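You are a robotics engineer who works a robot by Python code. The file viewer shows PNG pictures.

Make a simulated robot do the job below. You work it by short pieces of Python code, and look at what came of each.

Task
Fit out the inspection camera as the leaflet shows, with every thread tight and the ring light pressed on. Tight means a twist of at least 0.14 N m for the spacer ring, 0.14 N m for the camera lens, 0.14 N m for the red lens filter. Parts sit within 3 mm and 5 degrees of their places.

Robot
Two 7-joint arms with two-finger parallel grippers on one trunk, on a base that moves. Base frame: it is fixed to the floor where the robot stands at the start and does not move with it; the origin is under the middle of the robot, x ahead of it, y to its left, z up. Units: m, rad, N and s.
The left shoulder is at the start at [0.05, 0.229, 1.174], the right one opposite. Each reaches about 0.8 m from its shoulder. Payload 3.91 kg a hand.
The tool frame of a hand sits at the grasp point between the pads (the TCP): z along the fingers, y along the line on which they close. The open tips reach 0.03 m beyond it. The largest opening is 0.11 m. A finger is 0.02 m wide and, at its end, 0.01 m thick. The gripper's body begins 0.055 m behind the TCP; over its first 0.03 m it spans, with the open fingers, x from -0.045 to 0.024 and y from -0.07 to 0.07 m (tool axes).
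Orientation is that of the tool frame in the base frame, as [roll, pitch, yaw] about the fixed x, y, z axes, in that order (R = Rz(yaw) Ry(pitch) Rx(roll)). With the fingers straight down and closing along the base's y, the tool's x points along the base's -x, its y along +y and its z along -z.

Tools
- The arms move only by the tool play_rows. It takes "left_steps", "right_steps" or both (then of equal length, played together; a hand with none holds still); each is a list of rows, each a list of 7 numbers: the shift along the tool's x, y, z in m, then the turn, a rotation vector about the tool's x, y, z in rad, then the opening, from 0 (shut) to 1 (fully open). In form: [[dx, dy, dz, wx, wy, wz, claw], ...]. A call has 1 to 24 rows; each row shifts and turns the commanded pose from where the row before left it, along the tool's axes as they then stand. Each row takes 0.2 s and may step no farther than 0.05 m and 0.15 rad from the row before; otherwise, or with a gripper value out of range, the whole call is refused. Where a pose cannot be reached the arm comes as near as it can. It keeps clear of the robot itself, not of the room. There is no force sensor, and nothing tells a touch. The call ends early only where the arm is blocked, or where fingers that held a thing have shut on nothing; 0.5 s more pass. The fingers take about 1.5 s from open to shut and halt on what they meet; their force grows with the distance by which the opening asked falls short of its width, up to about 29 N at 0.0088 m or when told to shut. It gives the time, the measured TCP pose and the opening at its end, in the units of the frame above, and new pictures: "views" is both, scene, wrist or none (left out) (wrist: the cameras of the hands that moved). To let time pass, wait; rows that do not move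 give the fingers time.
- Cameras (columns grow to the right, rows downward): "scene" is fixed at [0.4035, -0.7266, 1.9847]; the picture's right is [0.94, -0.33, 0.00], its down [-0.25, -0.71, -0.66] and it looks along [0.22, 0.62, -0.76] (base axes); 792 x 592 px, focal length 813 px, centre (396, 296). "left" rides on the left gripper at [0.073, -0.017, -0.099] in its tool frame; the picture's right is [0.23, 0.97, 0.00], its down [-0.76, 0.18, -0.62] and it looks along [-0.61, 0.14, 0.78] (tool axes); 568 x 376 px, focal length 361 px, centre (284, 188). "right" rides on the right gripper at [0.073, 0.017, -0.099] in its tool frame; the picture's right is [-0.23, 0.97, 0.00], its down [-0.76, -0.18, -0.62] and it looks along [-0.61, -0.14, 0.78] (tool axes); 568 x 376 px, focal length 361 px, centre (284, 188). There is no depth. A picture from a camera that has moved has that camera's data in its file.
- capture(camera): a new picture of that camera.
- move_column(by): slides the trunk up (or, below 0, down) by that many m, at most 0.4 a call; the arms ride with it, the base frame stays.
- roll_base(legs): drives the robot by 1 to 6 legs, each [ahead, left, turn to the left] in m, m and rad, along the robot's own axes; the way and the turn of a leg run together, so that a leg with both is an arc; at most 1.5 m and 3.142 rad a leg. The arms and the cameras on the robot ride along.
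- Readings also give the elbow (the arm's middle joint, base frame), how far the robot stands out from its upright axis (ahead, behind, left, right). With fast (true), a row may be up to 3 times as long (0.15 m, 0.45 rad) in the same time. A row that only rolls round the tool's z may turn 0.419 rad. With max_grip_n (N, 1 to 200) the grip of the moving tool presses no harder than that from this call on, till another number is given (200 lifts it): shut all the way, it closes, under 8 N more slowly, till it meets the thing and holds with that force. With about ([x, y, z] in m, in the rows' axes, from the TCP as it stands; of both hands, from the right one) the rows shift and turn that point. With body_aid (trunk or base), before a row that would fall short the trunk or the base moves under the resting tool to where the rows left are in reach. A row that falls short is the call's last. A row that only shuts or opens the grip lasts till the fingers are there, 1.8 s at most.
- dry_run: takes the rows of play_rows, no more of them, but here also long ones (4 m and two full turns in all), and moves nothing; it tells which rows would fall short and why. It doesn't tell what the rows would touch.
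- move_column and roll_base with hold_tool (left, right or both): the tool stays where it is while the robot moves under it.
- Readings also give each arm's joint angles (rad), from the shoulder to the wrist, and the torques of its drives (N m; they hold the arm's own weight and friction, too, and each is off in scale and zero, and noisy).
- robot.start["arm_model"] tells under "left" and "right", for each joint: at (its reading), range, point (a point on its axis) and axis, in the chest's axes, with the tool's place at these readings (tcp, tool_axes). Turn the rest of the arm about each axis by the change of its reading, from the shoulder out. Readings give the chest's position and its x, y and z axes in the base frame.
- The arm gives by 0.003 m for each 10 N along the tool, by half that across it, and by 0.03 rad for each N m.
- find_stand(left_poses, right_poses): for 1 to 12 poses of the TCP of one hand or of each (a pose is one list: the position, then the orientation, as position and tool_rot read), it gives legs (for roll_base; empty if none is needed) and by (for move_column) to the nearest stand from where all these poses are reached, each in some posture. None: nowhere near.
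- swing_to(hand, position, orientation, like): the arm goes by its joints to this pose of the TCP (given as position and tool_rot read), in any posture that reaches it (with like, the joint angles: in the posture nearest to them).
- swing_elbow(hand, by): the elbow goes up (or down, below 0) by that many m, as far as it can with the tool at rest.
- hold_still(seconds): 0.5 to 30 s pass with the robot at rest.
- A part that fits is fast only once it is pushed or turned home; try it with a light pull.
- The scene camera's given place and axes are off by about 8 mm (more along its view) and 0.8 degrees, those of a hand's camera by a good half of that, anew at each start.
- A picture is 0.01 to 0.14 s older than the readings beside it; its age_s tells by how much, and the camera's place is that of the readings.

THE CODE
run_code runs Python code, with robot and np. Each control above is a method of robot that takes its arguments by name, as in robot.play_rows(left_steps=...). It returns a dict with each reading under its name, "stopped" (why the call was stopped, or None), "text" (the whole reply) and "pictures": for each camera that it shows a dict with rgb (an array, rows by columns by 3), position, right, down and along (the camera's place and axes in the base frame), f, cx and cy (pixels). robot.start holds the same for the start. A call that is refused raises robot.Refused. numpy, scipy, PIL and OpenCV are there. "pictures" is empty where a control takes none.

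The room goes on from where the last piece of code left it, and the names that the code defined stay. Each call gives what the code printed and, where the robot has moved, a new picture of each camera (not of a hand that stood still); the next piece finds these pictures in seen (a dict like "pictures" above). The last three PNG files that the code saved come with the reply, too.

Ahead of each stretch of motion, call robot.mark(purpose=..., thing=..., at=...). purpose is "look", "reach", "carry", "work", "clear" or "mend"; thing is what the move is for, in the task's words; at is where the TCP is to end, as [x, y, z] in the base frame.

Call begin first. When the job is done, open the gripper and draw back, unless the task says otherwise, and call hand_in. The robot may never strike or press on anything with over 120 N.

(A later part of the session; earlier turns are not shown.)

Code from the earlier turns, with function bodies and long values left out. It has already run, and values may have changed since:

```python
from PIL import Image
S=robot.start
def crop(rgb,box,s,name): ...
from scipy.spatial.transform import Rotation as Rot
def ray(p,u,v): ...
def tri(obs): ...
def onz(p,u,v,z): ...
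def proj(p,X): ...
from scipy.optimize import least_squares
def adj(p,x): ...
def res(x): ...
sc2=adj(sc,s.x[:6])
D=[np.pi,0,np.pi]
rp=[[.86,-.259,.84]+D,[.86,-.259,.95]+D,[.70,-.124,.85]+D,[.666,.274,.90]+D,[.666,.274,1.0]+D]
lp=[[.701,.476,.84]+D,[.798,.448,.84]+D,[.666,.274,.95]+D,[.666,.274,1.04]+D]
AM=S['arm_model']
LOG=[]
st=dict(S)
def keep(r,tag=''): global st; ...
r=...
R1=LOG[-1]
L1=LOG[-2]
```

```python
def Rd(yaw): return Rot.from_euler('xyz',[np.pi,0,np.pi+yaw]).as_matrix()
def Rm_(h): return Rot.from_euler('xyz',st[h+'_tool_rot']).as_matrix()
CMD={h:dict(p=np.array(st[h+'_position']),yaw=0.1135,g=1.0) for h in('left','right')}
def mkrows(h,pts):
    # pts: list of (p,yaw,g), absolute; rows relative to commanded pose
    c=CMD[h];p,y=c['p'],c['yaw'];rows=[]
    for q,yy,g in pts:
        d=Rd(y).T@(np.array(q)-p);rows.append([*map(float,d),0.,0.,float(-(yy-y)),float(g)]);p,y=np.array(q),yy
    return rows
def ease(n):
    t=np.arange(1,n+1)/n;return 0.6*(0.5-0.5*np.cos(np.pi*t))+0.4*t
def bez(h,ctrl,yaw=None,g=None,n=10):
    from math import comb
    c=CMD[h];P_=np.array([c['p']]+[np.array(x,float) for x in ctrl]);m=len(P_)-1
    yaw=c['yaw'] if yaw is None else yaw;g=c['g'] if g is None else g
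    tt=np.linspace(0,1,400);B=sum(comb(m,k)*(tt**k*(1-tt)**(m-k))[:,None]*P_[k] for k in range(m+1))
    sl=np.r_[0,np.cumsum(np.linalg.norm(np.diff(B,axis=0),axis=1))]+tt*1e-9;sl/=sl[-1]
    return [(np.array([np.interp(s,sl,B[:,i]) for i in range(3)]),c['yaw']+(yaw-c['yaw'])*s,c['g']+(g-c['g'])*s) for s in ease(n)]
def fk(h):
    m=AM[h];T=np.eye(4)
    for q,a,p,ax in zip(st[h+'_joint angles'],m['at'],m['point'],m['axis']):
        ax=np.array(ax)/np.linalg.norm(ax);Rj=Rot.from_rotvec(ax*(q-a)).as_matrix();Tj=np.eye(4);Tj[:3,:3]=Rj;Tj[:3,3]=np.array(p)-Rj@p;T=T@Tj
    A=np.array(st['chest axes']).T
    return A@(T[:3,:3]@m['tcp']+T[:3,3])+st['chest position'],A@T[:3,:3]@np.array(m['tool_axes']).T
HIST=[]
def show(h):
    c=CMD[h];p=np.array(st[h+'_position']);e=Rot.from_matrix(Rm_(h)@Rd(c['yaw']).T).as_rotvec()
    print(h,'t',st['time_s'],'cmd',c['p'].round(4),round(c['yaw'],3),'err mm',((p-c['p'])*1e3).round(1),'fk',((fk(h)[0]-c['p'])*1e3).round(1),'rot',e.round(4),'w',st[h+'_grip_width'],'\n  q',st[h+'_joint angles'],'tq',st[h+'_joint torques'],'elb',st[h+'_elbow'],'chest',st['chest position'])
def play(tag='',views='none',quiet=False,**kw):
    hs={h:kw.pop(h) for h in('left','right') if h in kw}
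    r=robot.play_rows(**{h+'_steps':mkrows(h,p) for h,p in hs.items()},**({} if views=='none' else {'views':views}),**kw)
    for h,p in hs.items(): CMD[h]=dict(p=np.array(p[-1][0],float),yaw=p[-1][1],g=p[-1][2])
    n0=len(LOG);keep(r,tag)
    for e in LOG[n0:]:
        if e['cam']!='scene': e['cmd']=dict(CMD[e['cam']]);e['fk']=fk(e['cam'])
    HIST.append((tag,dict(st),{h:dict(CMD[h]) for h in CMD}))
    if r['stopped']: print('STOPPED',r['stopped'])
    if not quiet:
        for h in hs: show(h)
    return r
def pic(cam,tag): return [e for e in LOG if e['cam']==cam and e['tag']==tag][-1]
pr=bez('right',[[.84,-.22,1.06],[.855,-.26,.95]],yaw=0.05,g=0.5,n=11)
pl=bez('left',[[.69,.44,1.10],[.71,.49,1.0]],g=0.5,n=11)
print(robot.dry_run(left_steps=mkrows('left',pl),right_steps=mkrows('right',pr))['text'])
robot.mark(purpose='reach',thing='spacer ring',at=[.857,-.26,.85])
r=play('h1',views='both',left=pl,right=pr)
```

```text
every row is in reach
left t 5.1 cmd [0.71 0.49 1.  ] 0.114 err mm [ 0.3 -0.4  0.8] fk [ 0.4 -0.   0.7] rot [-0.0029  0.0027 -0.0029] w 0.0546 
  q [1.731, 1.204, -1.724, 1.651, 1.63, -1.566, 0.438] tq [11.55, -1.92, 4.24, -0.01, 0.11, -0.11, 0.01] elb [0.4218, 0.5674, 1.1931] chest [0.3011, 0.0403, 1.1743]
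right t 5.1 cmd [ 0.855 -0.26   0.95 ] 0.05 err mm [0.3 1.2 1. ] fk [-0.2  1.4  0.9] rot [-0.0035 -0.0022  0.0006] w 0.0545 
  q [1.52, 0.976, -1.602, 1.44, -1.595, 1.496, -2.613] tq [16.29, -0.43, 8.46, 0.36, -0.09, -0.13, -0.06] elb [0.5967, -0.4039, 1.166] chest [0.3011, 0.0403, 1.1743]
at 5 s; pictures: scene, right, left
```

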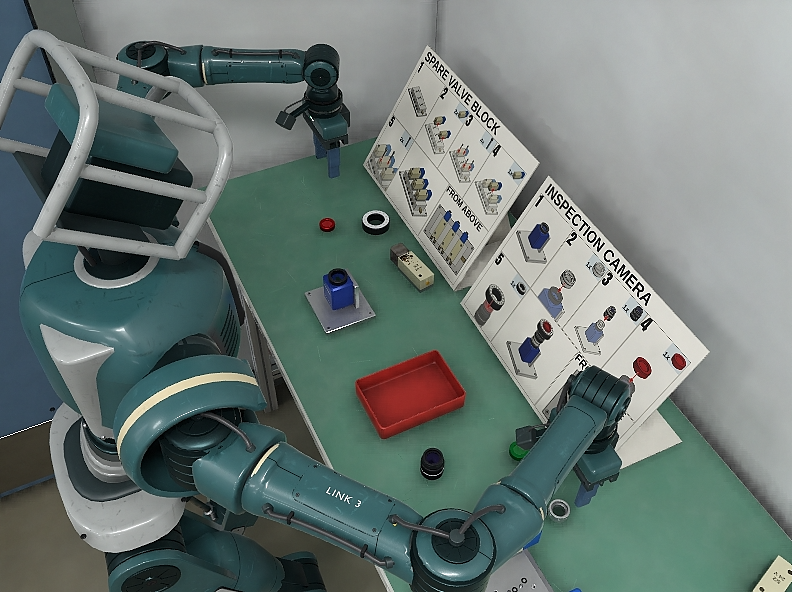

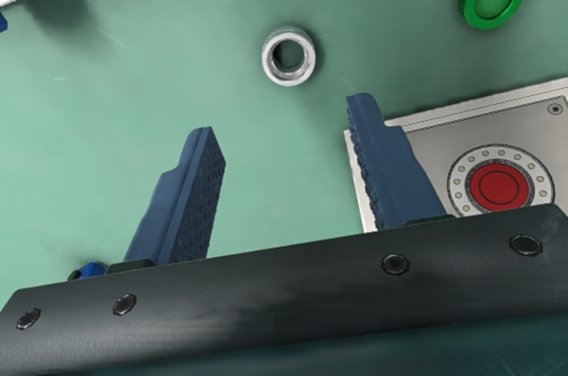

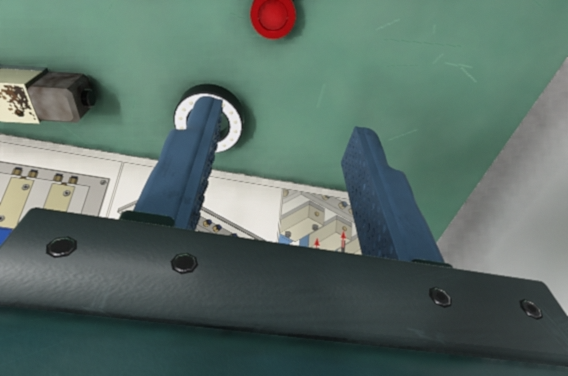

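```python
from PIL import ImageDraw
NOM={}
for h,sg in(('left',-1),('right',1)):
    a=np.array([-0.6062,-sg*0.1417,0.7826]);rr=np.array([-sg*0.2277,0.9737,0]);a/=np.linalg.norm(a);rr-=a*(rr@a);rr/=np.linalg.norm(rr)
    NOM[h]=dict(position=np.array([0.073,sg*0.017,-0.099]),right=rr,down=np.cross(a,rr),along=a,f=360.9,cx=284.,cy=188.)
def over(rgb,box,s,name,pts=(),lines=()):
    im=Image.fromarray(rgb).crop(box);im=im.resize((int(im.width*s),int(im.height*s)),Image.BICUBIC);d=ImageDraw.Draw(im)
    f=lambda p:((p[0]-box[0])*s,(p[1]-box[1])*s)
    for p in pts:
        x,y=f(p);d.ellipse((x-2,y-2,x+2,y+2),fill=(255,255,0))
    for l in lines: d.line([f(p) for p in l],fill=(255,0,255),width=1)
    if name: im.save(name)
    return im
def gam(rgb,g=0.6): return (255*(rgb/255.)**g).astype(np.uint8)
def fing(cam,w): return [proj(cam,np.array([[.01,s*w/2,-.02],[.01,s*w/2,.03],[-.01,s*w/2,.03],[-.01,s*w/2,-.02]])) for s in(-1,1)]
Rh=pic('right','h1')
over(gam(Rh['rgb']),(150,15,430,215),5,'a.png',lines=fing(NOM['right'],.055))
over(gam(LOG[1]['rgb']),(90,120,190,220),8,'b.png',lines=fing(NOM['right'],.11))
over(gam(LOG[1]['rgb']),(390,60,490,160),8,'c.png',lines=fing(NOM['right'],.11))
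```

```text
at 5 s; pictures: a.png, b.png, c.png
```

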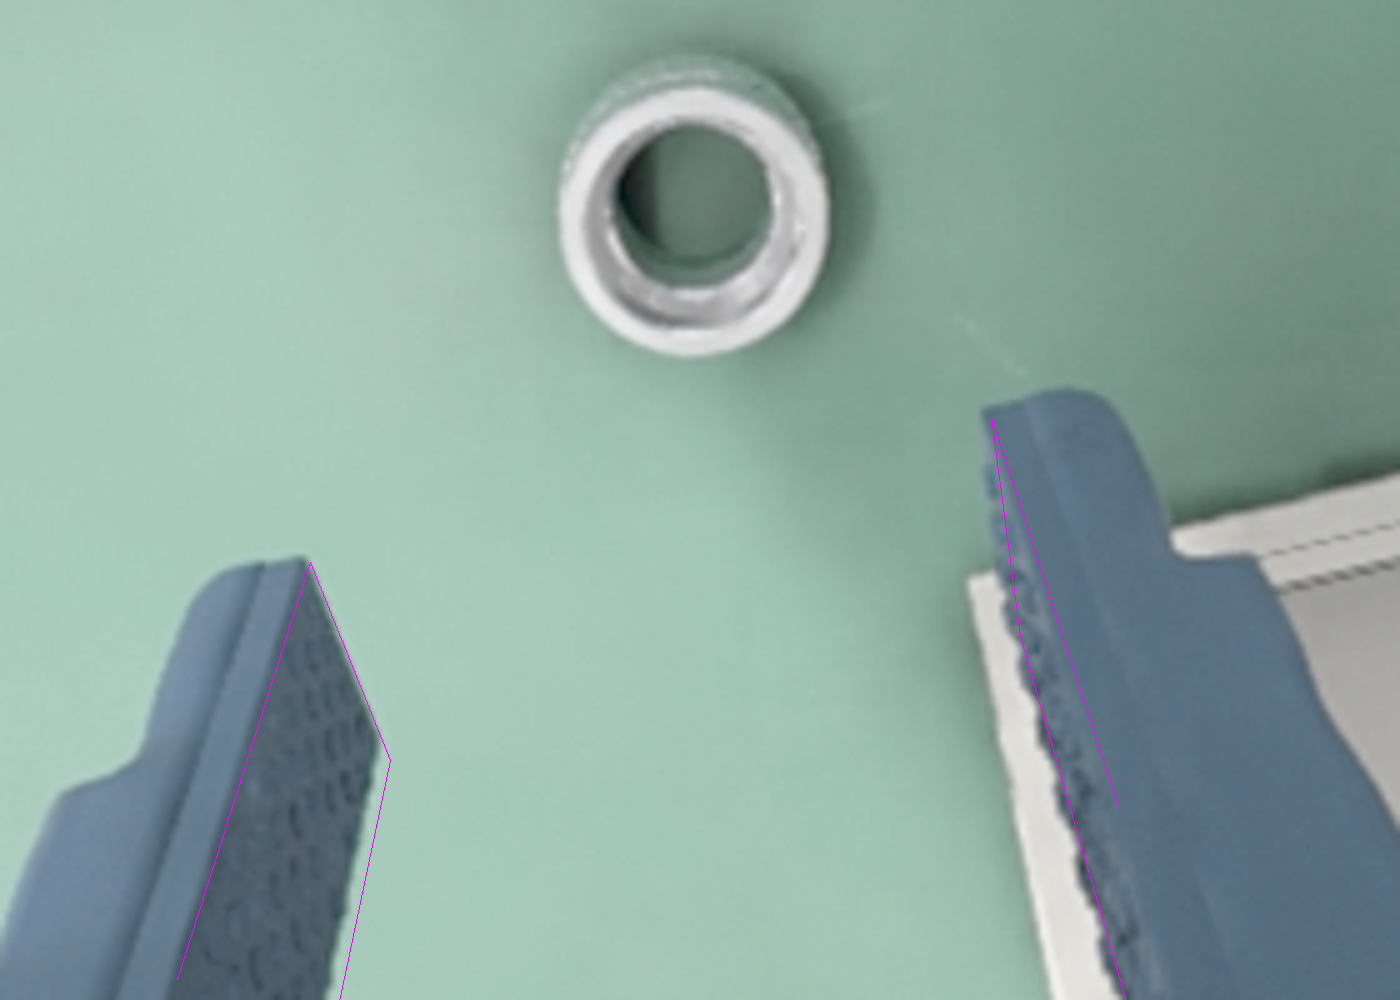

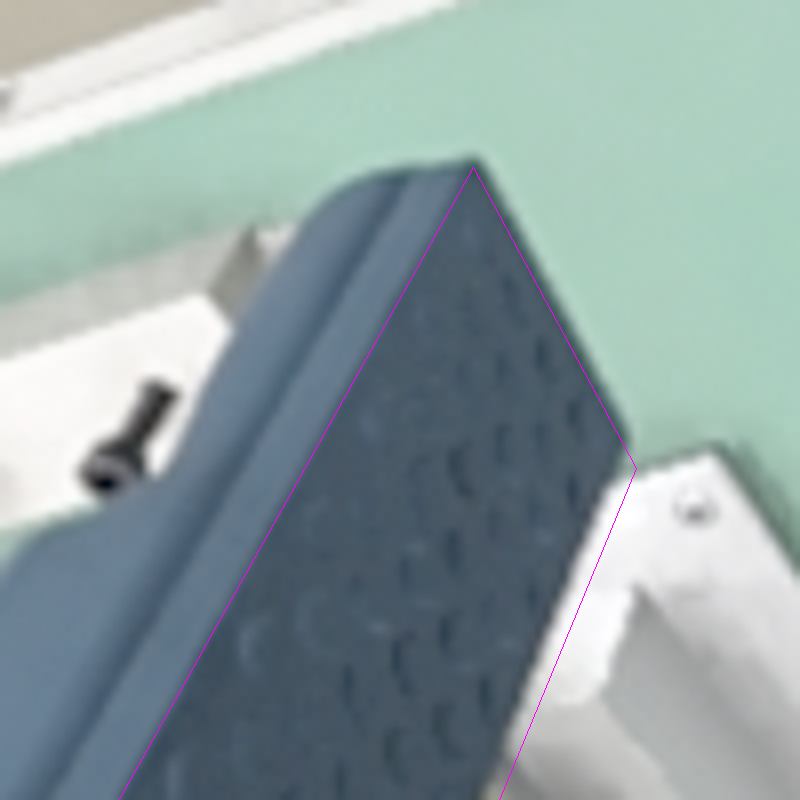

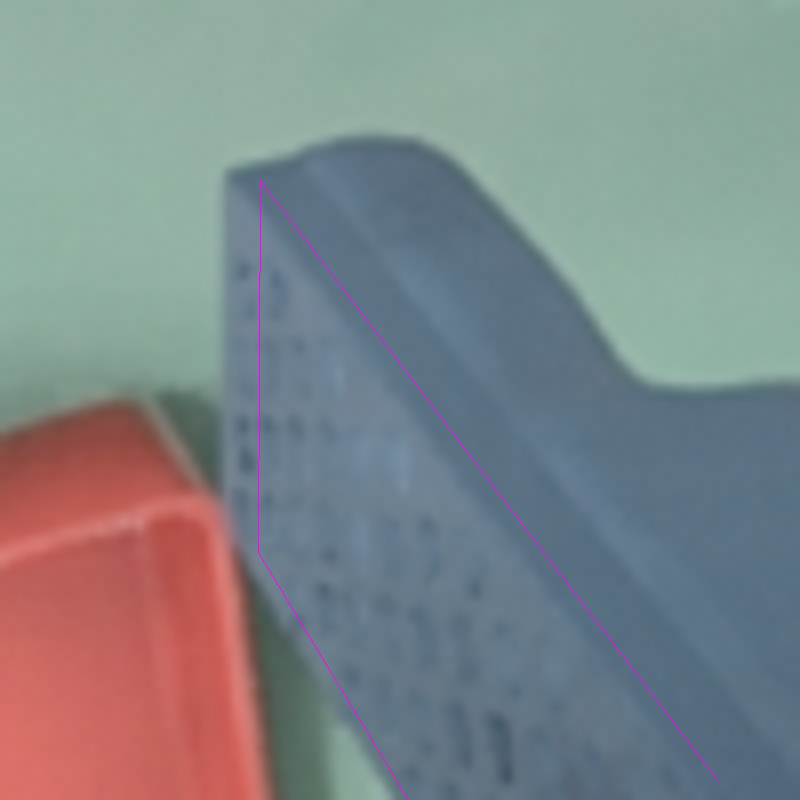

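```python
from scipy.ndimage import map_coordinates, gaussian_filter1d
def toolpose(e):
    h=e['cam'];n=NOM[h]
    Rc=np.array([e['right'],e['down'],e['along']]).T@np.array([n['right'],n['down'],n['along']])
    Rs=[Rot.from_matrix(Rc),Rot.from_euler('xyz',e['rot'])]
    ps=[e['tcp']]
    if 'fk' in e: Rs.append(Rot.from_matrix(e['fk'][1]));ps.append(e['fk'][0])
    Rt=Rot.concatenate(Rs).mean().as_matrix();ps.append(e['position']-Rt@n['position'])
    return np.mean(ps,0),Rt
HE={'left':np.zeros(6),'right':np.zeros(6)};DV={}
def camof(e,he=None,dv=None):
    h=e['cam'];he=HE[h] if he is None else he
    dv=DV.get((h,e['tag']),np.zeros(6)) if dv is None else dv
    if 'tp' not in e: e['tp']=toolpose(e)
    p,Rt=e['tp'];p=p+dv[:3];Rt=Rot.from_rotvec(dv[3:]).as_matrix()@Rt;n=adj(NOM[h],he)
    return dict(position=p+Rt@n['position'],right=Rt@n['right'],down=Rt@n['down'],along=Rt@n['along'],f=360.9,cx=284.,cy=188.)
def circ(c,r,n=72,a=None):
    a=np.linspace(0,2*np.pi,n) if a is None else a
    return np.array(c)+r*np.c_[np.cos(a),np.sin(a),0*a]
def edges(rgb,cam,c,r,win=2.5,ch=None,sign=0,n=60,thr=4,arc=None):
    a=np.linspace(0,2*np.pi,n,endpoint=False) if arc is None else np.concatenate([np.radians(np.arange(x,y,360/n)) for x,y in arc])
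    p=proj(cam,circ(c,r,a=a));t=proj(cam,circ(c,r,a=a+.01))-p;nn=np.c_[t[:,1],-t[:,0]];nn/=np.linalg.norm(nn,axis=1)[:,None]
    nn*=np.sign(((p-proj(cam,c))*nn).sum(1))[:,None]
    im=rgb.astype(float)@(np.array([1,1,1])/3 if ch is None else np.array(ch));s=np.arange(-win-1,win+1.01,.1);out=[]
    for pi,ni in zip(p,nn):
        q=pi+s[:,None]*ni
        if q.min()<1 or q[:,0].max()>rgb.shape[1]-1 or q[:,1].max()>rgb.shape[0]-1: continue
        g=gaussian_filter1d(map_coordinates(im,[q[:,1]-.5,q[:,0]-.5],order=1),5,order=1,mode='nearest')*10
        g=(np.abs(g) if sign==0 else g*sign)[10:-10];k=g.argmax()
        if g[k]>thr and 0<k<len(g)-1: out.append(q[k+10])
    return np.array(out)
def back(cam,uv,z):
    d=cam['along']+np.outer((uv[:,0]-cam['cx'])/cam['f'],cam['right'])+np.outer((uv[:,1]-cam['cy'])/cam['f'],cam['down'])
    return cam['position']+d*((z-cam['position'][2])/d[:,2])[:,None]
def cres(cam,uv,c,r):
    X=back(cam,uv,c[2]);return (np.linalg.norm(X[:,:2]-c[:2],axis=1)-r)*cam['f']/((c-cam['position'])@cam['along'])
def fitc(cam,uv,z):
    X=back(cam,uv,z)[:,:2];s=least_squares(lambda x:(np.linalg.norm(X-x[:2],axis=1)-x[2])*1e3,[*X.mean(0),.015],loss='soft_l1',f_scale=.1)
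    return np.r_[s.x[:2],z],s.x[2]
def track(e,c,r,cam=None,wins=(4,2,1.5),**k):
    cam=camof(e) if cam is None else cam
    for w in wins:
        uv=edges(e['rgb'],cam,c,r,win=w,**k);c,r=fitc(cam,uv,c[2])
    return uv,c,r
FING={'right':[(-1,1,.055,150+305/5,15+556/5),(-1,-1,.055,150+381/5,15+741/5),(1,1,.055,150+981/5,15+409/5),
 (-1,1,.11,90+478/8,120+155/8),(-1,-1,.11,90+634/8,120+437/8),(1,1,.11,390+225/8,60+171/8),(1,-1,.11,390+222/8,60+520/8)],'left':[]}
PT={'nr':[('left','start',220+241/6,180+176/6),('right','start',468+610/8,40+324/8),('left','stand',200+189/5,76/5)],
'nl':[('left','start',220+581/6,180+202/6),('left','stand',200+591/5,171/5)],
'fr':[('right','start',468+565/8,40+810/8),('left','stand',200+142/5,427/5)],
'vf':[('right','start',140+430/6,140+560/6),('right','stand',64/7,158/7)],
'scr':[('right','stand',585/7,830/7),('right','h1',150+990/5,15+340/5)]}
del PT['scr']
CI={};CINIT={}
def addc(name,h,tag,c,r,**k):
    e=pic(h,tag);uv,c2,r2=track(e,np.array(c,float),r,**k);CI.setdefault(name,{})[(h,tag)]=uv;CINIT.setdefault(name,np.r_[c2,r2])
    print(name,h,tag,len(uv),c2.round(4),round(r2,5),'rms',cres(camof(e),uv,c2,r2).std().round(2));return uv
def BA(verbose=True):
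    global SOL
    views=sorted({(o[0],o[1]) for v in PT.values() for o in v}|{k for v in CI.values() for k in v})
    pn=list(PT);cn=list(CI)
    def unpack(x):
        he={'left':x[:6],'right':x[6:12]};fg=x[12:15];i=15
        dv={v:x[i+6*k:i+6*k+6] for k,v in enumerate(views)};i+=6*len(views)
        X={n:x[i+3*k:i+3*k+3] for k,n in enumerate(pn)};i+=3*len(pn)
        C={n:x[i+4*k:i+4*k+4] for k,n in enumerate(cn)};return he,fg,dv,X,C
    def res(x):
        he,fg,dv,X,C=unpack(x);r=[]
        cams={v:camof(pic(*v),he[v[0]],dv[v]) for v in views}
        for h in he:
            r+=[he[h][:3]/.003,he[h][3:]/.006];n=adj(NOM[h],he[h])
            for sy,sx,w,u,v in FING[h]: r.append((proj(n,[sx*(.01+fg[0]),sy*(w/2+fg[1]),.03+fg[2]])-[u,v])/.4)
        r.append(fg/[.001,.0005,.002])
        for v in views: r+=[dv[v][:3]/.0005,dv[v][3:]/.0012]
        for n in pn:
            for h,t,u,v in PT[n]: r.append((proj(cams[h,t],X[n])-[u,v])/.4)
        for n in cn:
            for v,uv in CI[n].items():
                z=cres(cams[v],uv,C[n][:3],C[n][3]);r.append(np.sign(z)*np.sqrt(2*(np.sqrt(1+(z/.3)**2)-1))*.3/.6)
        return np.concatenate(r)
    x0=np.concatenate([HE['left'],HE['right'],np.zeros(3+6*len(views))]+[tri([(camof(pic(h,t)),u,v) for h,t,u,v in PT[n]])[0] for n in pn]+[CINIT[n] for n in cn])
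    s=least_squares(res,x0,x_scale=1e-3,diff_step=None,max_nfev=25);he,fg,dv,X,C=unpack(s.x)
    sd=unpack(np.sqrt(np.diag(np.linalg.pinv(s.jac.T@s.jac))))
    HE.update(he);DV.update(dv);CINIT.update(C);SOL=dict(X=X,C=C,fg=fg)
    if verbose:
        print('cost',round(s.cost,1),'fg',(fg*1e3).round(2),(sd[1]*1e3).round(2))
        for h in he: print(h,(he[h]*1e3).round(1),'+-',(sd[0][h]*1e3).round(1))
        for n in pn: print(n,X[n].round(4),(sd[3][n]*1e3).round(1))
        for n in cn: print(n,C[n].round(4),(sd[4][n]*1e3).round(2))
u1=addc('sp','right','stand',onz(camof(pic('right','stand')),233/7,738/7,.83),.016,ch=[1,0,0],sign=-1)
u2=addc('sp','right','h1',onz(camof(Rh),150+695/5,15+221/5,.83),.016,ch=[1,0,0],sign=-1)
Ls=pic('left','stand');Lh=pic('left','h1')
BA()
over(Rh['rgb'],(250,15,330,95),8,'a.png',pts=u2)
over(gam(Lh['rgb']),(160,0,420,200),5,'b.png',lines=fing(NOM['left'],.055))
im=Image.new('RGB',(1600,800));im.paste(over(gam(Ls['rgb']),(80,65,180,165),8,None,lines=fing(NOM['left'],.11)),(0,0));im.paste(over(gam(LOG[2]['rgb']),(380,120,480,220),8,None,lines=fing(NOM['left'],.11)),(800,0));im.save('c.png')
```

```text
sp right stand 60 [ 0.8571 -0.2609  0.83  ] 0.01613 rms 0.19
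sp right h1 60 [ 0.8573 -0.257   0.83  ] 0.01611 rms 0.26
cost 10.9 fg [-0.39  0.46  1.47] [0.08 0.19 1.61]
left [-0.7  1.6 -1.2 -2.9 -3.3  7.5] +- [2.3 2.3 2.6 4.8 4.2 3.3]
right [ 1.5  0.6 -2.1 -3.3 -5.8  0.4] +- [0.5 0.4 1.7 2.5 2.9 1.6]
nr [0.6254 0.2111 0.8258] [1.8 1.9 3. ]
nl [0.6147 0.3037 0.8251] [1.9 2.1 3.3]
fr [0.7085 0.2206 0.8264] [2.2 2.  3.2]
vf [ 0.7706 -0.2378  0.8249] [0.8 1.6 2.5]
sp [ 0.856  -0.2556  0.8353  0.0159] [0.86 0.59 2.29 0.1 ]
at 5 s; pictures: a.png, b.png, c.png
```

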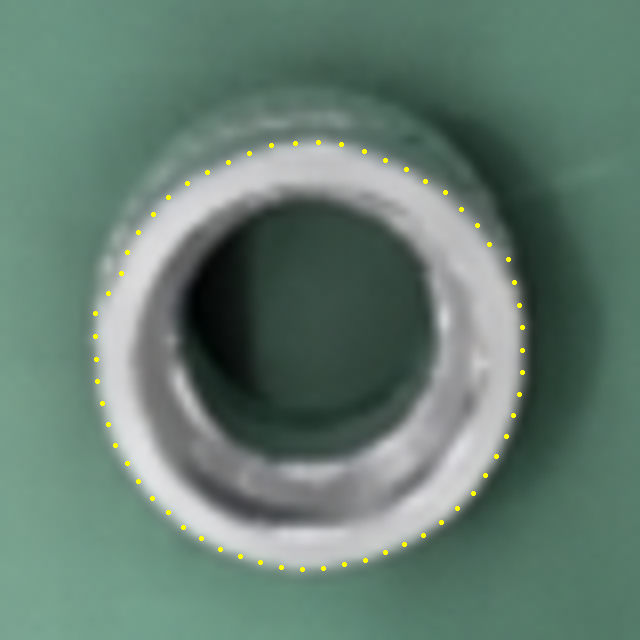

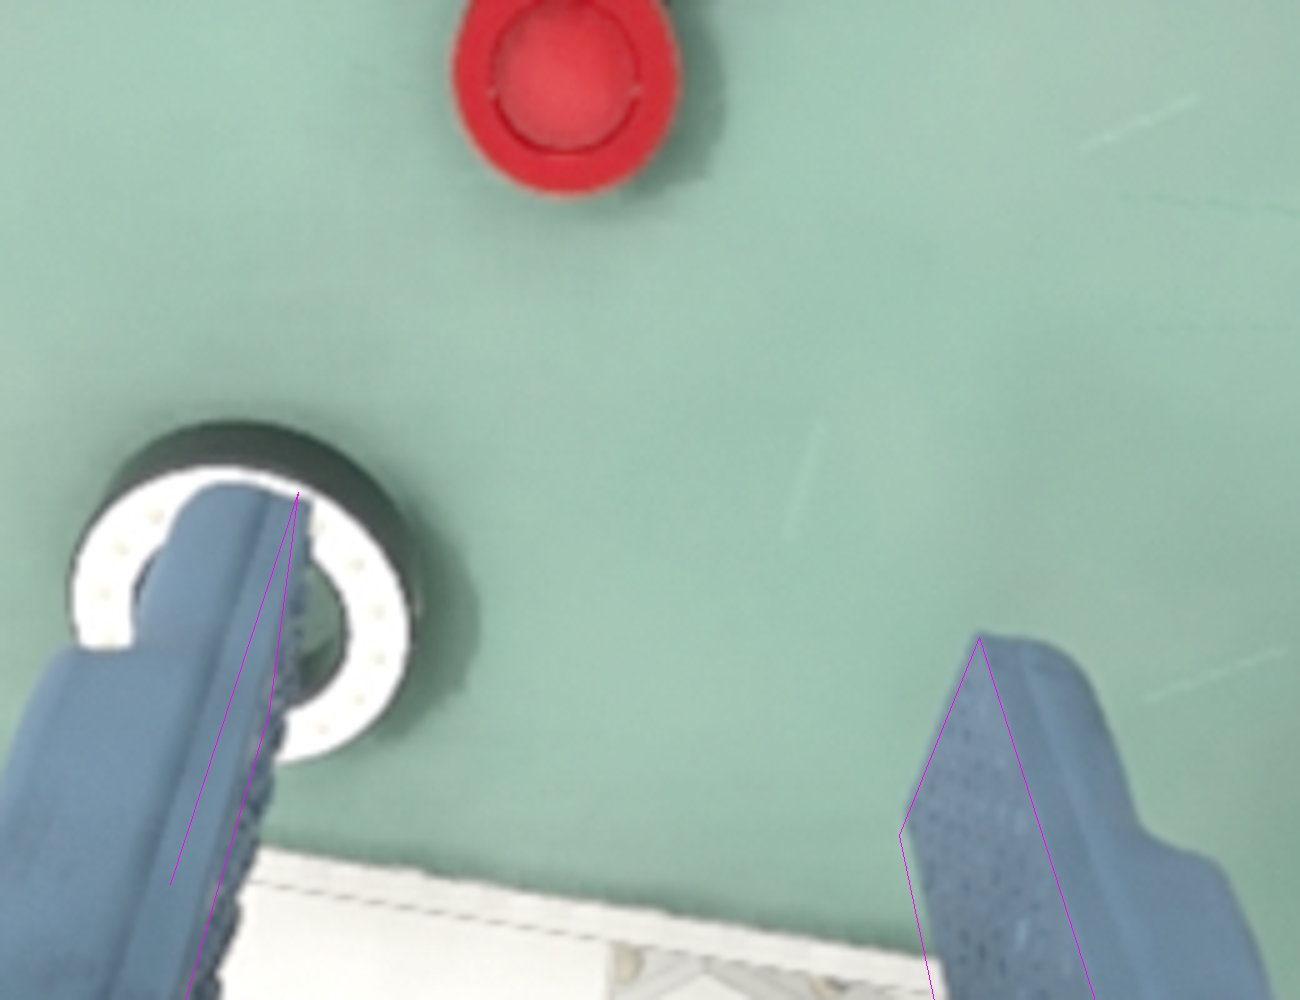

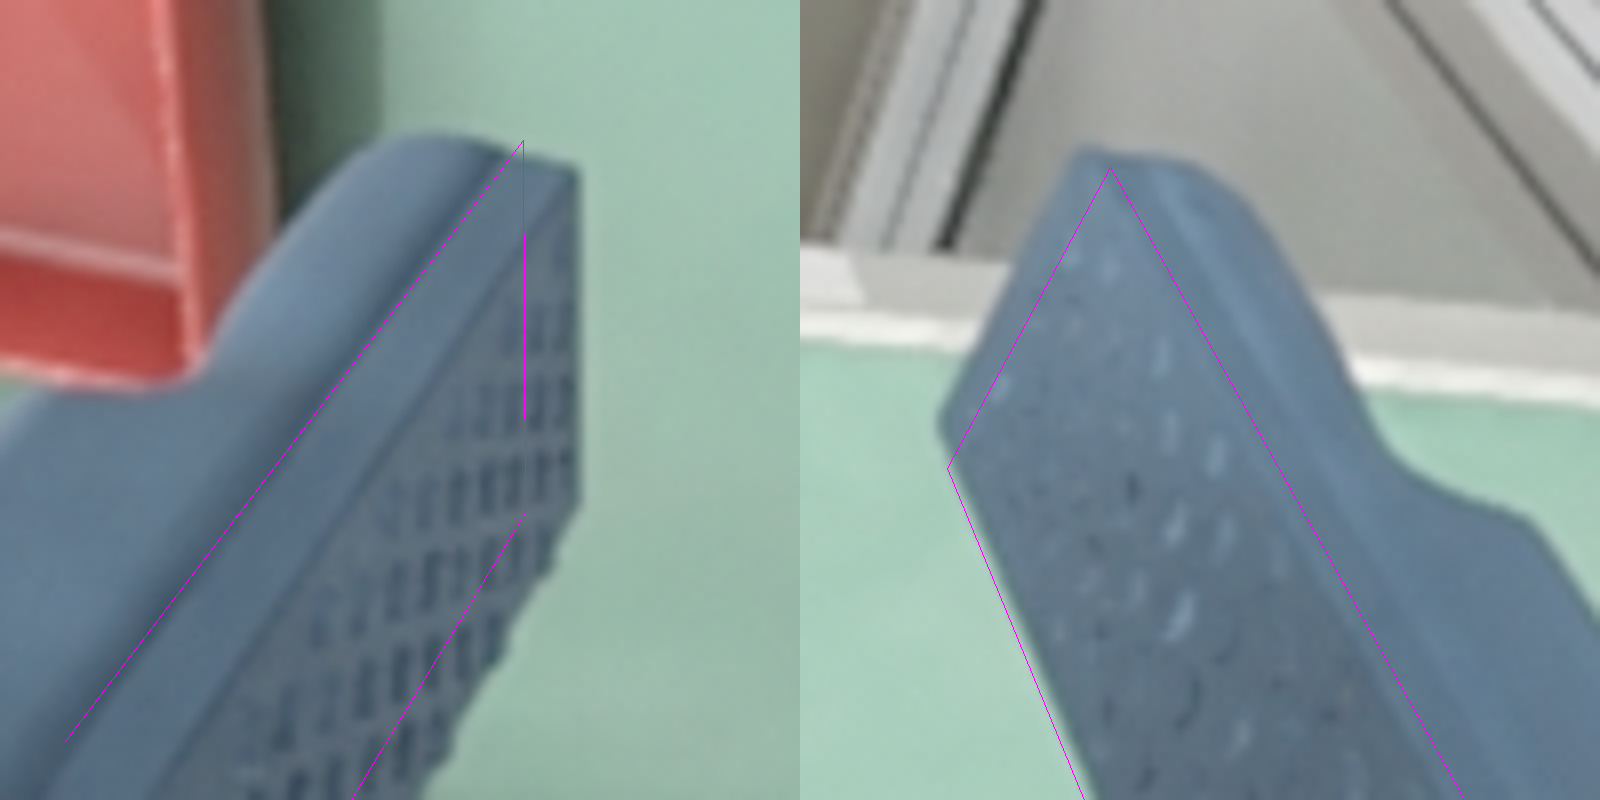

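```python
FING['left']=[(-1,1,.055,160+312/5,502/5),(1,1,.055,160+977/5,630/5),(1,-1,.055,160+903/5,814/5),
(-1,1,.11,80+581/8,65+166/8),(-1,-1,.11,80+583/8,65+502/8),(1,1,.11,380+281/8,120+142/8),(1,-1,.11,380+135/8,120+424/8)]
r=play('h2',views='wrist',right=bez('right',[[.856,-.2562,.882]],g=0.45,n=4))
e=pic('right','h2')
u=addc('sp','right','h2',CINIT['sp'][:3],.016,ch=[1,0,0],sign=-1)
addc('mount','left','stand',onz(camof(Ls),200+354/5,427/5,.885),.018,ch=[0,0,1],sign=1)
addc('red','left','stand',onz(camof(Ls),200+1049/5,688/5,.83),.015,ch=[1,-1,0],sign=-1,arc=[(-100,0)])
addc('red','left','h1',onz(camof(Lh),160+567/5,75/5,.83),.015,ch=[1,-1,0],sign=-1,arc=[(-90,100)])
del CI['red'][('left','stand')]
addc('rl','left','stand',onz(camof(Ls),200+813/5,933/5,.835),.026,ch=[1,0,0],sign=-1)
addc('rl','left','h1',CINIT['rl'][:3],.026,ch=[1,0,0],sign=-1,thr=25)
addc('green','right','stand',onz(camof(pic('right','stand')),913/7,580/7,.83),.015,ch=[1,0,0],sign=1,arc=[(-120,20)])
addc('green','right','h1',CINIT['green'][:3],.015,ch=[1,0,0],sign=1,arc=[(-20,140)])
mount_l=CI.pop('mount');red_l=CI.pop('red')
BA()
over(e['rgb'],(190,50,390,180),7,'a.png',pts=u,lines=fing(adj(NOM['right'],HE['right']),.0495))
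```

```text
right t 6.4 cmd [ 0.856  -0.2562  0.882 ] 0.05 err mm [0.8 1.7 0.1] fk [0.2 3.1 1.1] rot [-0.0035 -0.0022  0.0006] w 0.0505 
  q [1.396, 0.934, -1.63, 1.388, -1.644, 1.356, -2.615] tq [15.83, 0.74, 8.15, 0.07, -0.1, -0.24, -0.11] elb [0.5976, -0.3972, 1.1373] chest [0.3012, 0.0403, 1.1743]
sp right h2 60 [ 0.856  -0.2556  0.8353] 0.016 rms 0.33
mount left stand 53 [0.6671 0.2654 0.885 ] 0.0201 rms 0.57
red left stand 17 [0.6965 0.4763 0.83  ] 0.0178 rms 0.1
red left h1 32 [0.7018 0.4802 0.83  ] 0.01565 rms 0.07
rl left stand 60 [0.7943 0.4503 0.835 ] 0.02751 rms 0.16
rl left h1 46 [0.7974 0.4551 0.835 ] 0.02722 rms 0.19
green right stand 24 [ 0.8438 -0.1374  0.83  ] 0.0166 rms 0.22
green right h1 16 [ 0.8445 -0.1382  0.83  ] 0.01637 rms 0.73
cost 33.7 fg [-0.38  0.53  2.38] [0.06 0.15 1.47]
left [ 3.8 -1.1 -4.  -4.8 -5.5 12.3] +- [0.4 0.4 1.5 2.3 2.4 1.5]
right [ 1.5  0.7 -1.3 -2.4 -5.6  0.8] +- [0.4 0.3 1.5 1.9 2.2 1.3]
nr [0.6224 0.2078 0.8294] [0.9 0.8 2.4]
nl [0.6119 0.3004 0.829 ] [1.  1.  2.8]
fr [0.705  0.2172 0.83  ] [1.3 1.  2.7]
vf [ 0.7704 -0.2382  0.8242] [0.7 1.4 2.3]
sp [ 0.8556 -0.2556  0.8353  0.0159] [0.65 0.4  1.85 0.09]
rl [0.7988 0.4514 0.8292 0.0281] [1.22 0.7  2.33 0.17]
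green [ 0.8441 -0.138   0.8284  0.0168] [0.61 0.54 1.8  0.49]
at 6 s; pictures: scene, right, a.png
```

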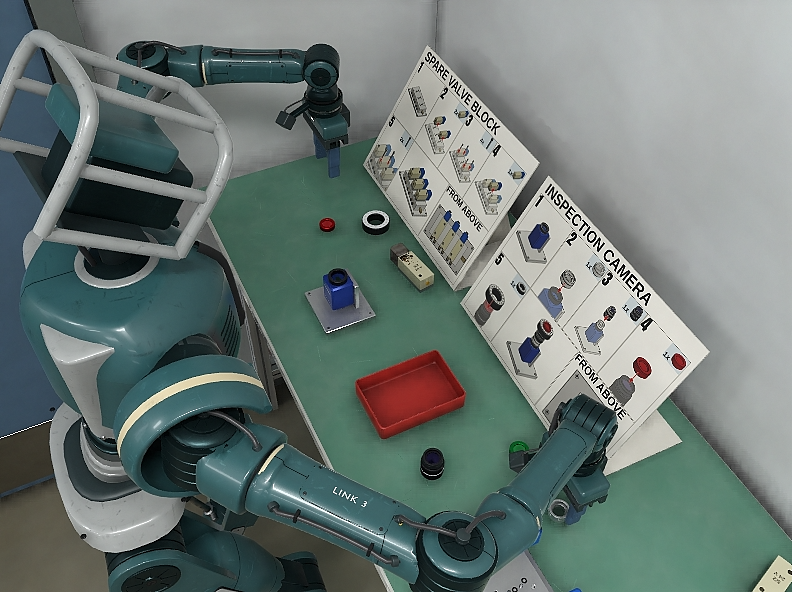

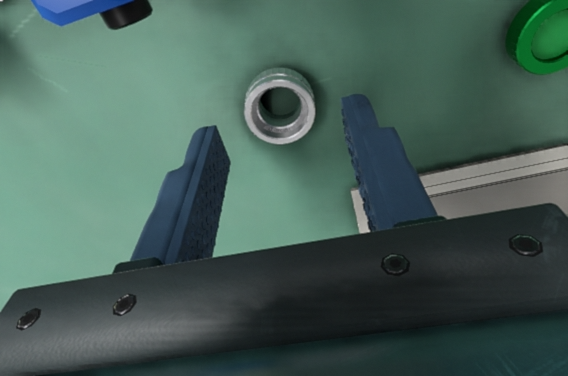

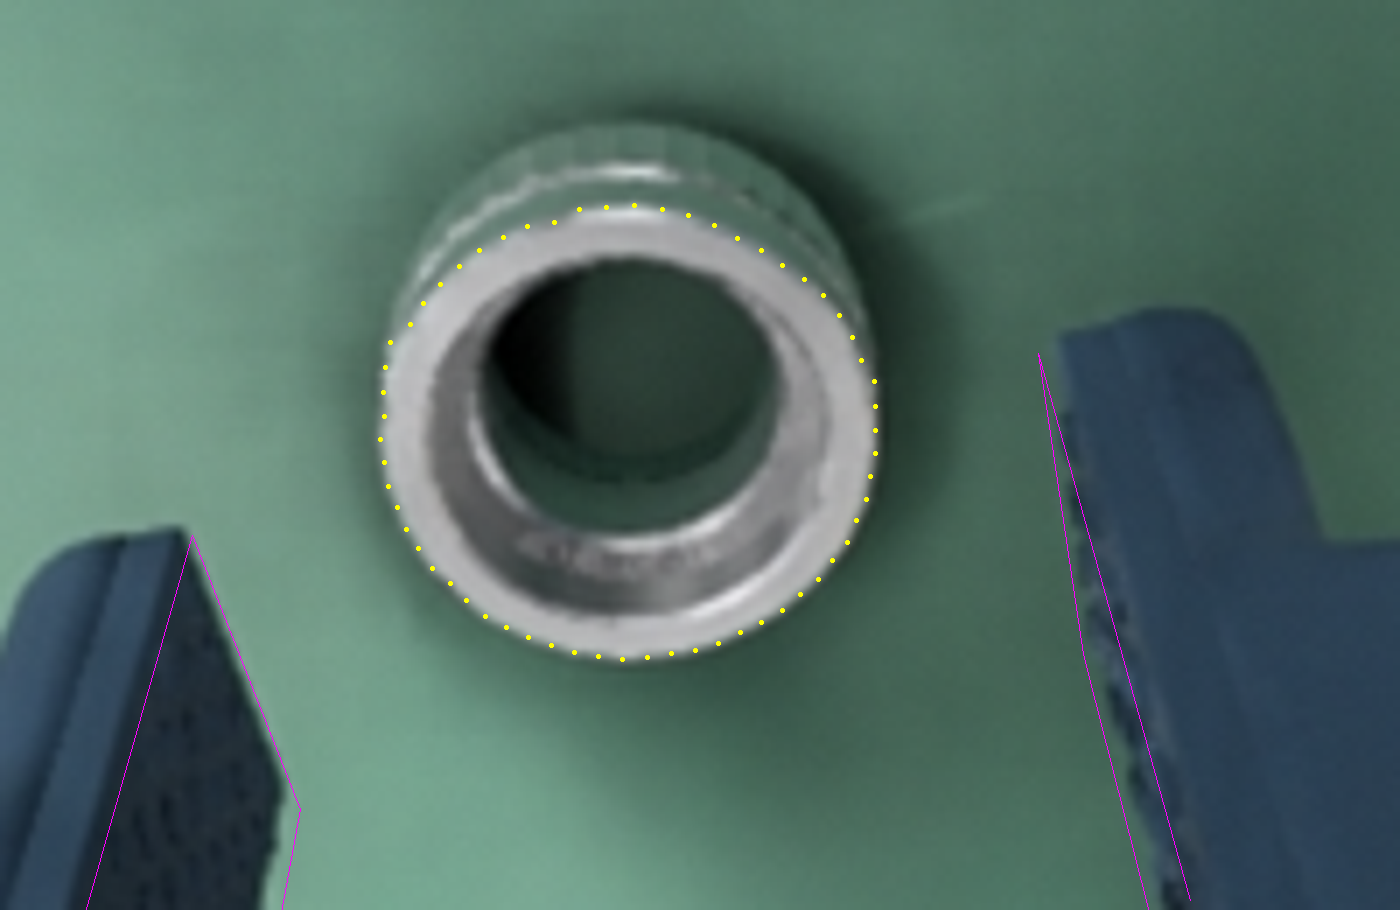

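```python
def zfor(cam,uv,c,r,z0):
    s=least_squares(lambda z:(np.linalg.norm(back(cam,np.array([uv]),z[0])[0,:2]-c[:2])-r)*1e3,[z0]);return s.x[0]
cam=camof(e);c=CINIT['sp']
print('body bottom',zfor(cam,(190+632/7,50+121/7),c,.016,.82),'groove',zfor(cam,(190+632/7,50+169/7),c,.016,.83))
uv,ci,ri=track(e,c[:3],.0128,ch=[1,0,0],sign=1,wins=(2,1.5));print('inner',ci,ri)
print('inner bottom',[(r_,zfor(cam,(190+630/7,50+484/7),c,r_,.82)) for r_ in(.0095,.010,.0105)])
print('scratch',tri([(camof(pic('right','stand')),553/7,808/7),(camof(Rh),150+957/5,15+317/5),(cam,190+985/7,50+198/7)]))
print('scratch b',tri([(camof(Rh),150+885/5,15+104/5),(cam,190+985/7,50+198/7)]),tri([(camof(pic('right','stand')),553/7,808/7),(camof(Rh),150+957/5,15+317/5)]))
print('leaf corner',tri([(camof(pic('right','stand')),88,143.5),(camof(Rh),150+967/5,15+576/5),(cam,351,190)]))
print('tool now',e['tp'][0]+DV['right','h2'][:3],Rot.from_matrix(e['tp'][1]@Rd(.05).T).as_rotvec()+DV['right','h2'][3:])
print('tool h1',Rh['tp'][0]+DV['right','h1'][:3])
```

```text
body bottom 0.8212703948196478 groove 0.8293661046403211
inner [ 0.85547768 -0.25567523  0.83527008] 0.012827138555280136
inner bottom [(0.0095, np.float64(0.8225343994135195)), (0.01, np.float64(0.8216007120695918)), (0.0105, np.float64(0.8206670350156849))]
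scratch (array([ 0.8745, -0.2261,  0.8077]), [0.0094, 0.0091, 0.0184])
scratch b (array([ 0.8512, -0.2303,  0.8162]), [0.0001, 0.0001]) (array([ 0.8815, -0.2236,  0.8143]), [0.0003, 0.0003])
leaf corner (array([ 0.9172, -0.2258,  0.8217]), [0.0001, 0.0003, 0.0002])
tool now [ 0.85643626 -0.25435063  0.88270326] [-0.00538143 -0.00231453  0.00135182]
tool h1 [ 0.85524976 -0.25899816  0.95100732]
at 6 s; pictures: none, as the robot has not moved
```

```python
CMD['right']['p']=CMD['right']['p']+[.0003,.0014,.0008]
robot.mark(purpose='reach',thing='spacer ring',at=[.8556,-.2556,.856])
p=bez('right',[[.8555,-.2557,.856]],g=0.40,n=3)
p.append((p[-1][0],p[-1][1],0.0))
r=play('g1',views='wrist',right=p,max_grip_n=15)
e=pic('right','g1')
uv,c,rr=track(e,CINIT['sp'][:3],.016,ch=[1,0,0],sign=-1);print(c,rr)
uv2,c2,rr2=track(e,c,.0128,ch=[1,0,0],sign=1,wins=(2,1.5));print(c2,rr2)
over(e['rgb'],(190,80,390,210),7,'a.png',pts=np.r_[uv,uv2])
```

```text
right t 8.3 cmd [ 0.8555 -0.2557  0.856 ] 0.05 err mm [ 0.6  0.8 -0.5] fk [ 0.2  0.5 -0.3] rot [ 0.0028 -0.0039 -0.0014] w 0.0304 
  q [1.344, 0.92, -1.637, 1.353, -1.655, 1.297, -2.628] tq [15.54, 0.82, 8.28, 0.51, 0.04, -0.18, -0.14] elb [0.6003, -0.3931, 1.1282] chest [0.3012, 0.0402, 1.1743]
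[ 0.85567705 -0.25577706  0.83527008] 0.01598140001043988
[ 0.85557611 -0.255883    0.83527008] 0.012827661450778441
at 8 s; pictures: scene, right, a.png
```

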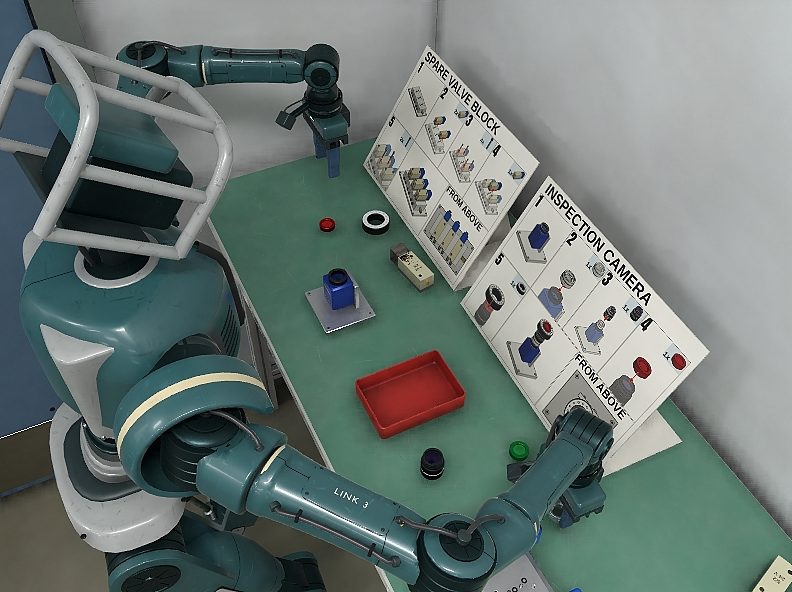

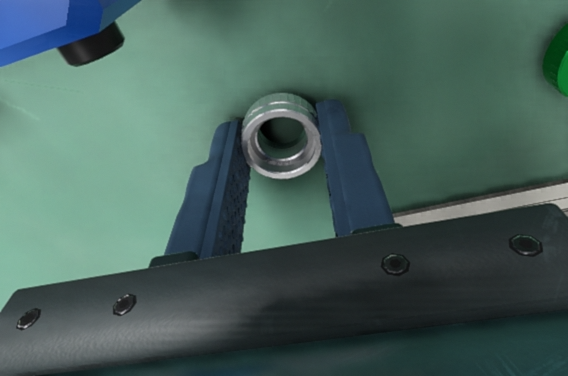

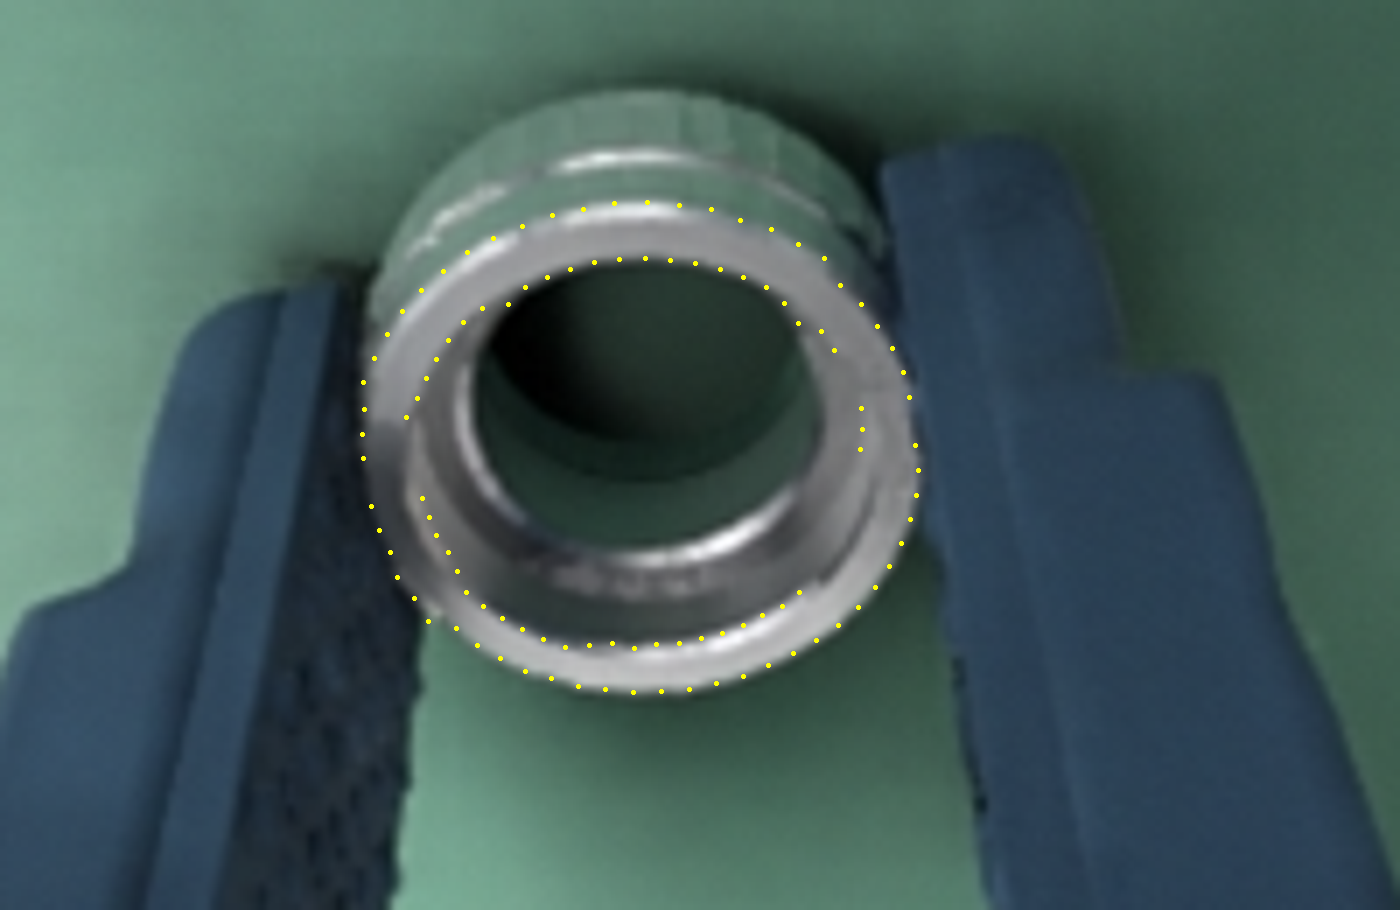

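```python
CI['sp'][('right','g1')]=uv
p=bez('right',[[.86,-.255,1.02],[.74,-.05,1.04],[.664,.245,1.0]],yaw=1.12,n=17)
print(robot.dry_run(right_steps=mkrows('right',p))['text'],np.abs(np.array(mkrows('right',p))).max(0),np.linalg.norm(np.array(mkrows('right',p))[:,:3],axis=1).max())
robot.mark(purpose='carry',thing='spacer ring',at=[.663,.263,.935])
r=play('m1',views='wrist',right=p)
e=pic('right','m1')
over(e['rgb'],(170,0,400,200),6,'a.png')
```

```text
every row is in reach [0.02105743 0.04808089 0.02732323 0.         0.         0.08441276
 0.        ] 0.04884243469009717
STOPPED stopped in row 11 (right hand): the held thing left the tool; the commanded pose is now the measured one
right t 11.2 cmd [0.664 0.245 1.   ] 1.12 err mm [  65.6 -205.7   16.6] fk [  65.8 -206.    17.4] rot [ 0.0017 -0.0045 -0.3724] w 0.0001 
  q [1.637, 0.421, -1.543, 1.77, -1.504, 1.613, -2.426] tq [17.05, -0.89, 8.25, -0.87, 0.06, -0.13, -0.08] elb [0.6777, -0.2563, 1.1913] chest [0.3012, 0.0401, 1.1736]
at 11 s; pictures: scene, right, a.png
```

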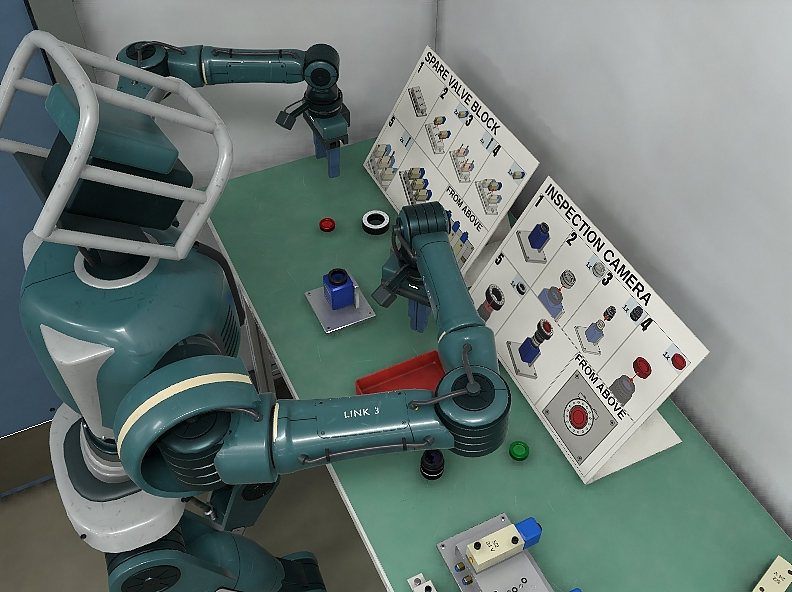

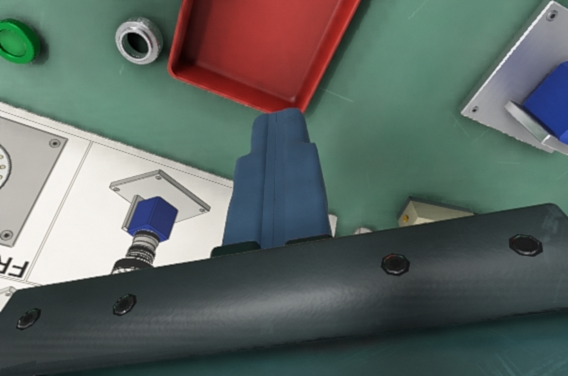

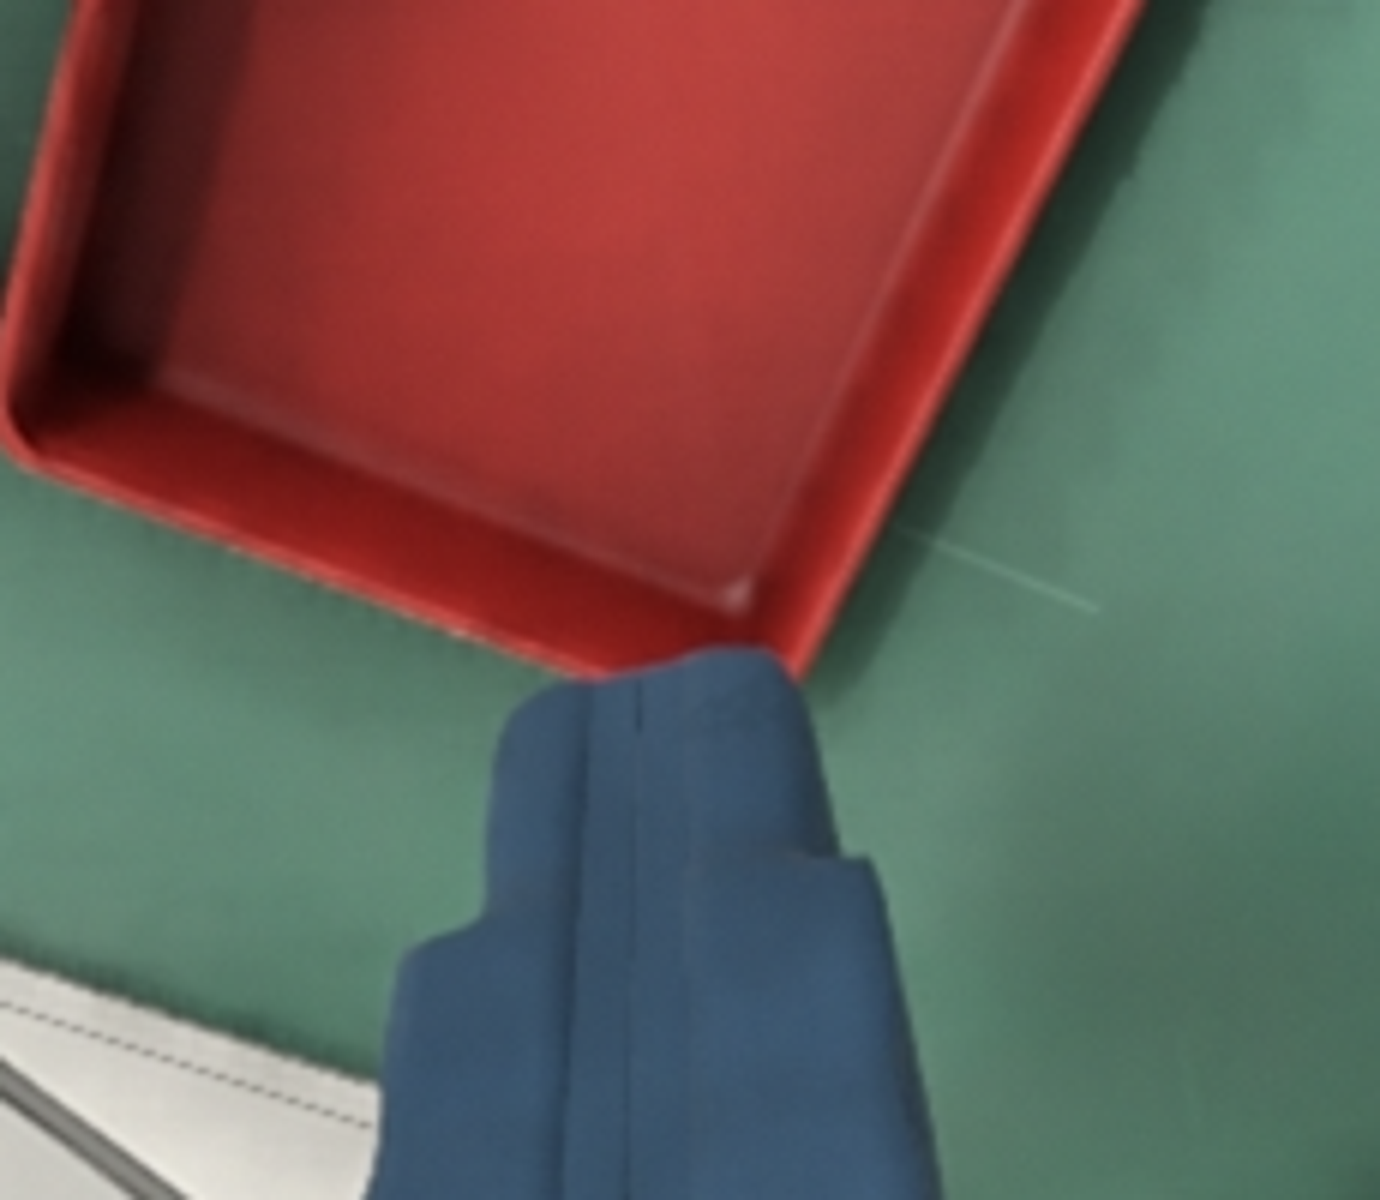

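```python
print(r['text'])
def avgpic(h,n=6):
    return np.mean([robot.capture(camera=h)['pictures'][h]['rgb'].astype(float) for i in range(n)],0).round().astype(np.uint8)
e['rgb']=avgpic('right')
over(e['rgb'],(90,0,200,90),11,'a.png')
print(onz(camof(e),137,43,.835))
print([ (h[0],h[1]['right_grip_width']) for h in HIST])
```

```text
time_s: 11.2
left_position: [0.7104, 0.4896, 1.001]
left_tool_rot: [-3.139, -0.003, -3.031]
left_grip_width: 0.0546
left_joint angles: [1.731, 1.204, -1.723, 1.651, 1.63, -1.567, 0.438]
left_joint torques: [10.76, -2.66, 4.29, -0.28, 0.13, -0.1, -0.04]
left_elbow: [0.4194, 0.5702, 1.1918]
right_position: [0.7296, 0.0393, 1.0166]
right_tool_rot: [-3.139, 0.004, -2.394]
right_grip_width: 0.0001
right_joint angles: [1.637, 0.421, -1.543, 1.77, -1.504, 1.613, -2.426]
right_joint torques: [17.05, -0.89, 8.25, -0.87, 0.06, -0.13, -0.08]
right_elbow: [0.6777, -0.2563, 1.1913]
right joints allow a turn about the tool's z of: [5.411, -0.524]
trunk travel left (down, up): [-0.394, 0.109]
robot x, y, heading: [0.3008, 0.0408, 0.112]
stands out: [0.503, 0.295, 0.572, 0.391]
chest position: [0.3012, 0.0401, 1.1736]
chest axes: [[0.9936, 0.1128, 0.0001], [-0.1128, 0.9936, 0.0001], [0.0, -0.0002, 1.0]]
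stopped in row 11 (right hand): the held thing left the tool; the commanded pose is now the measured one
[ 0.79330845 -0.05269308  0.835     ]
[('h1', 0.0545), ('h2', 0.0505), ('g1', 0.0304), ('m1', 0.0001)]
at 11 s; pictures: a.png
```

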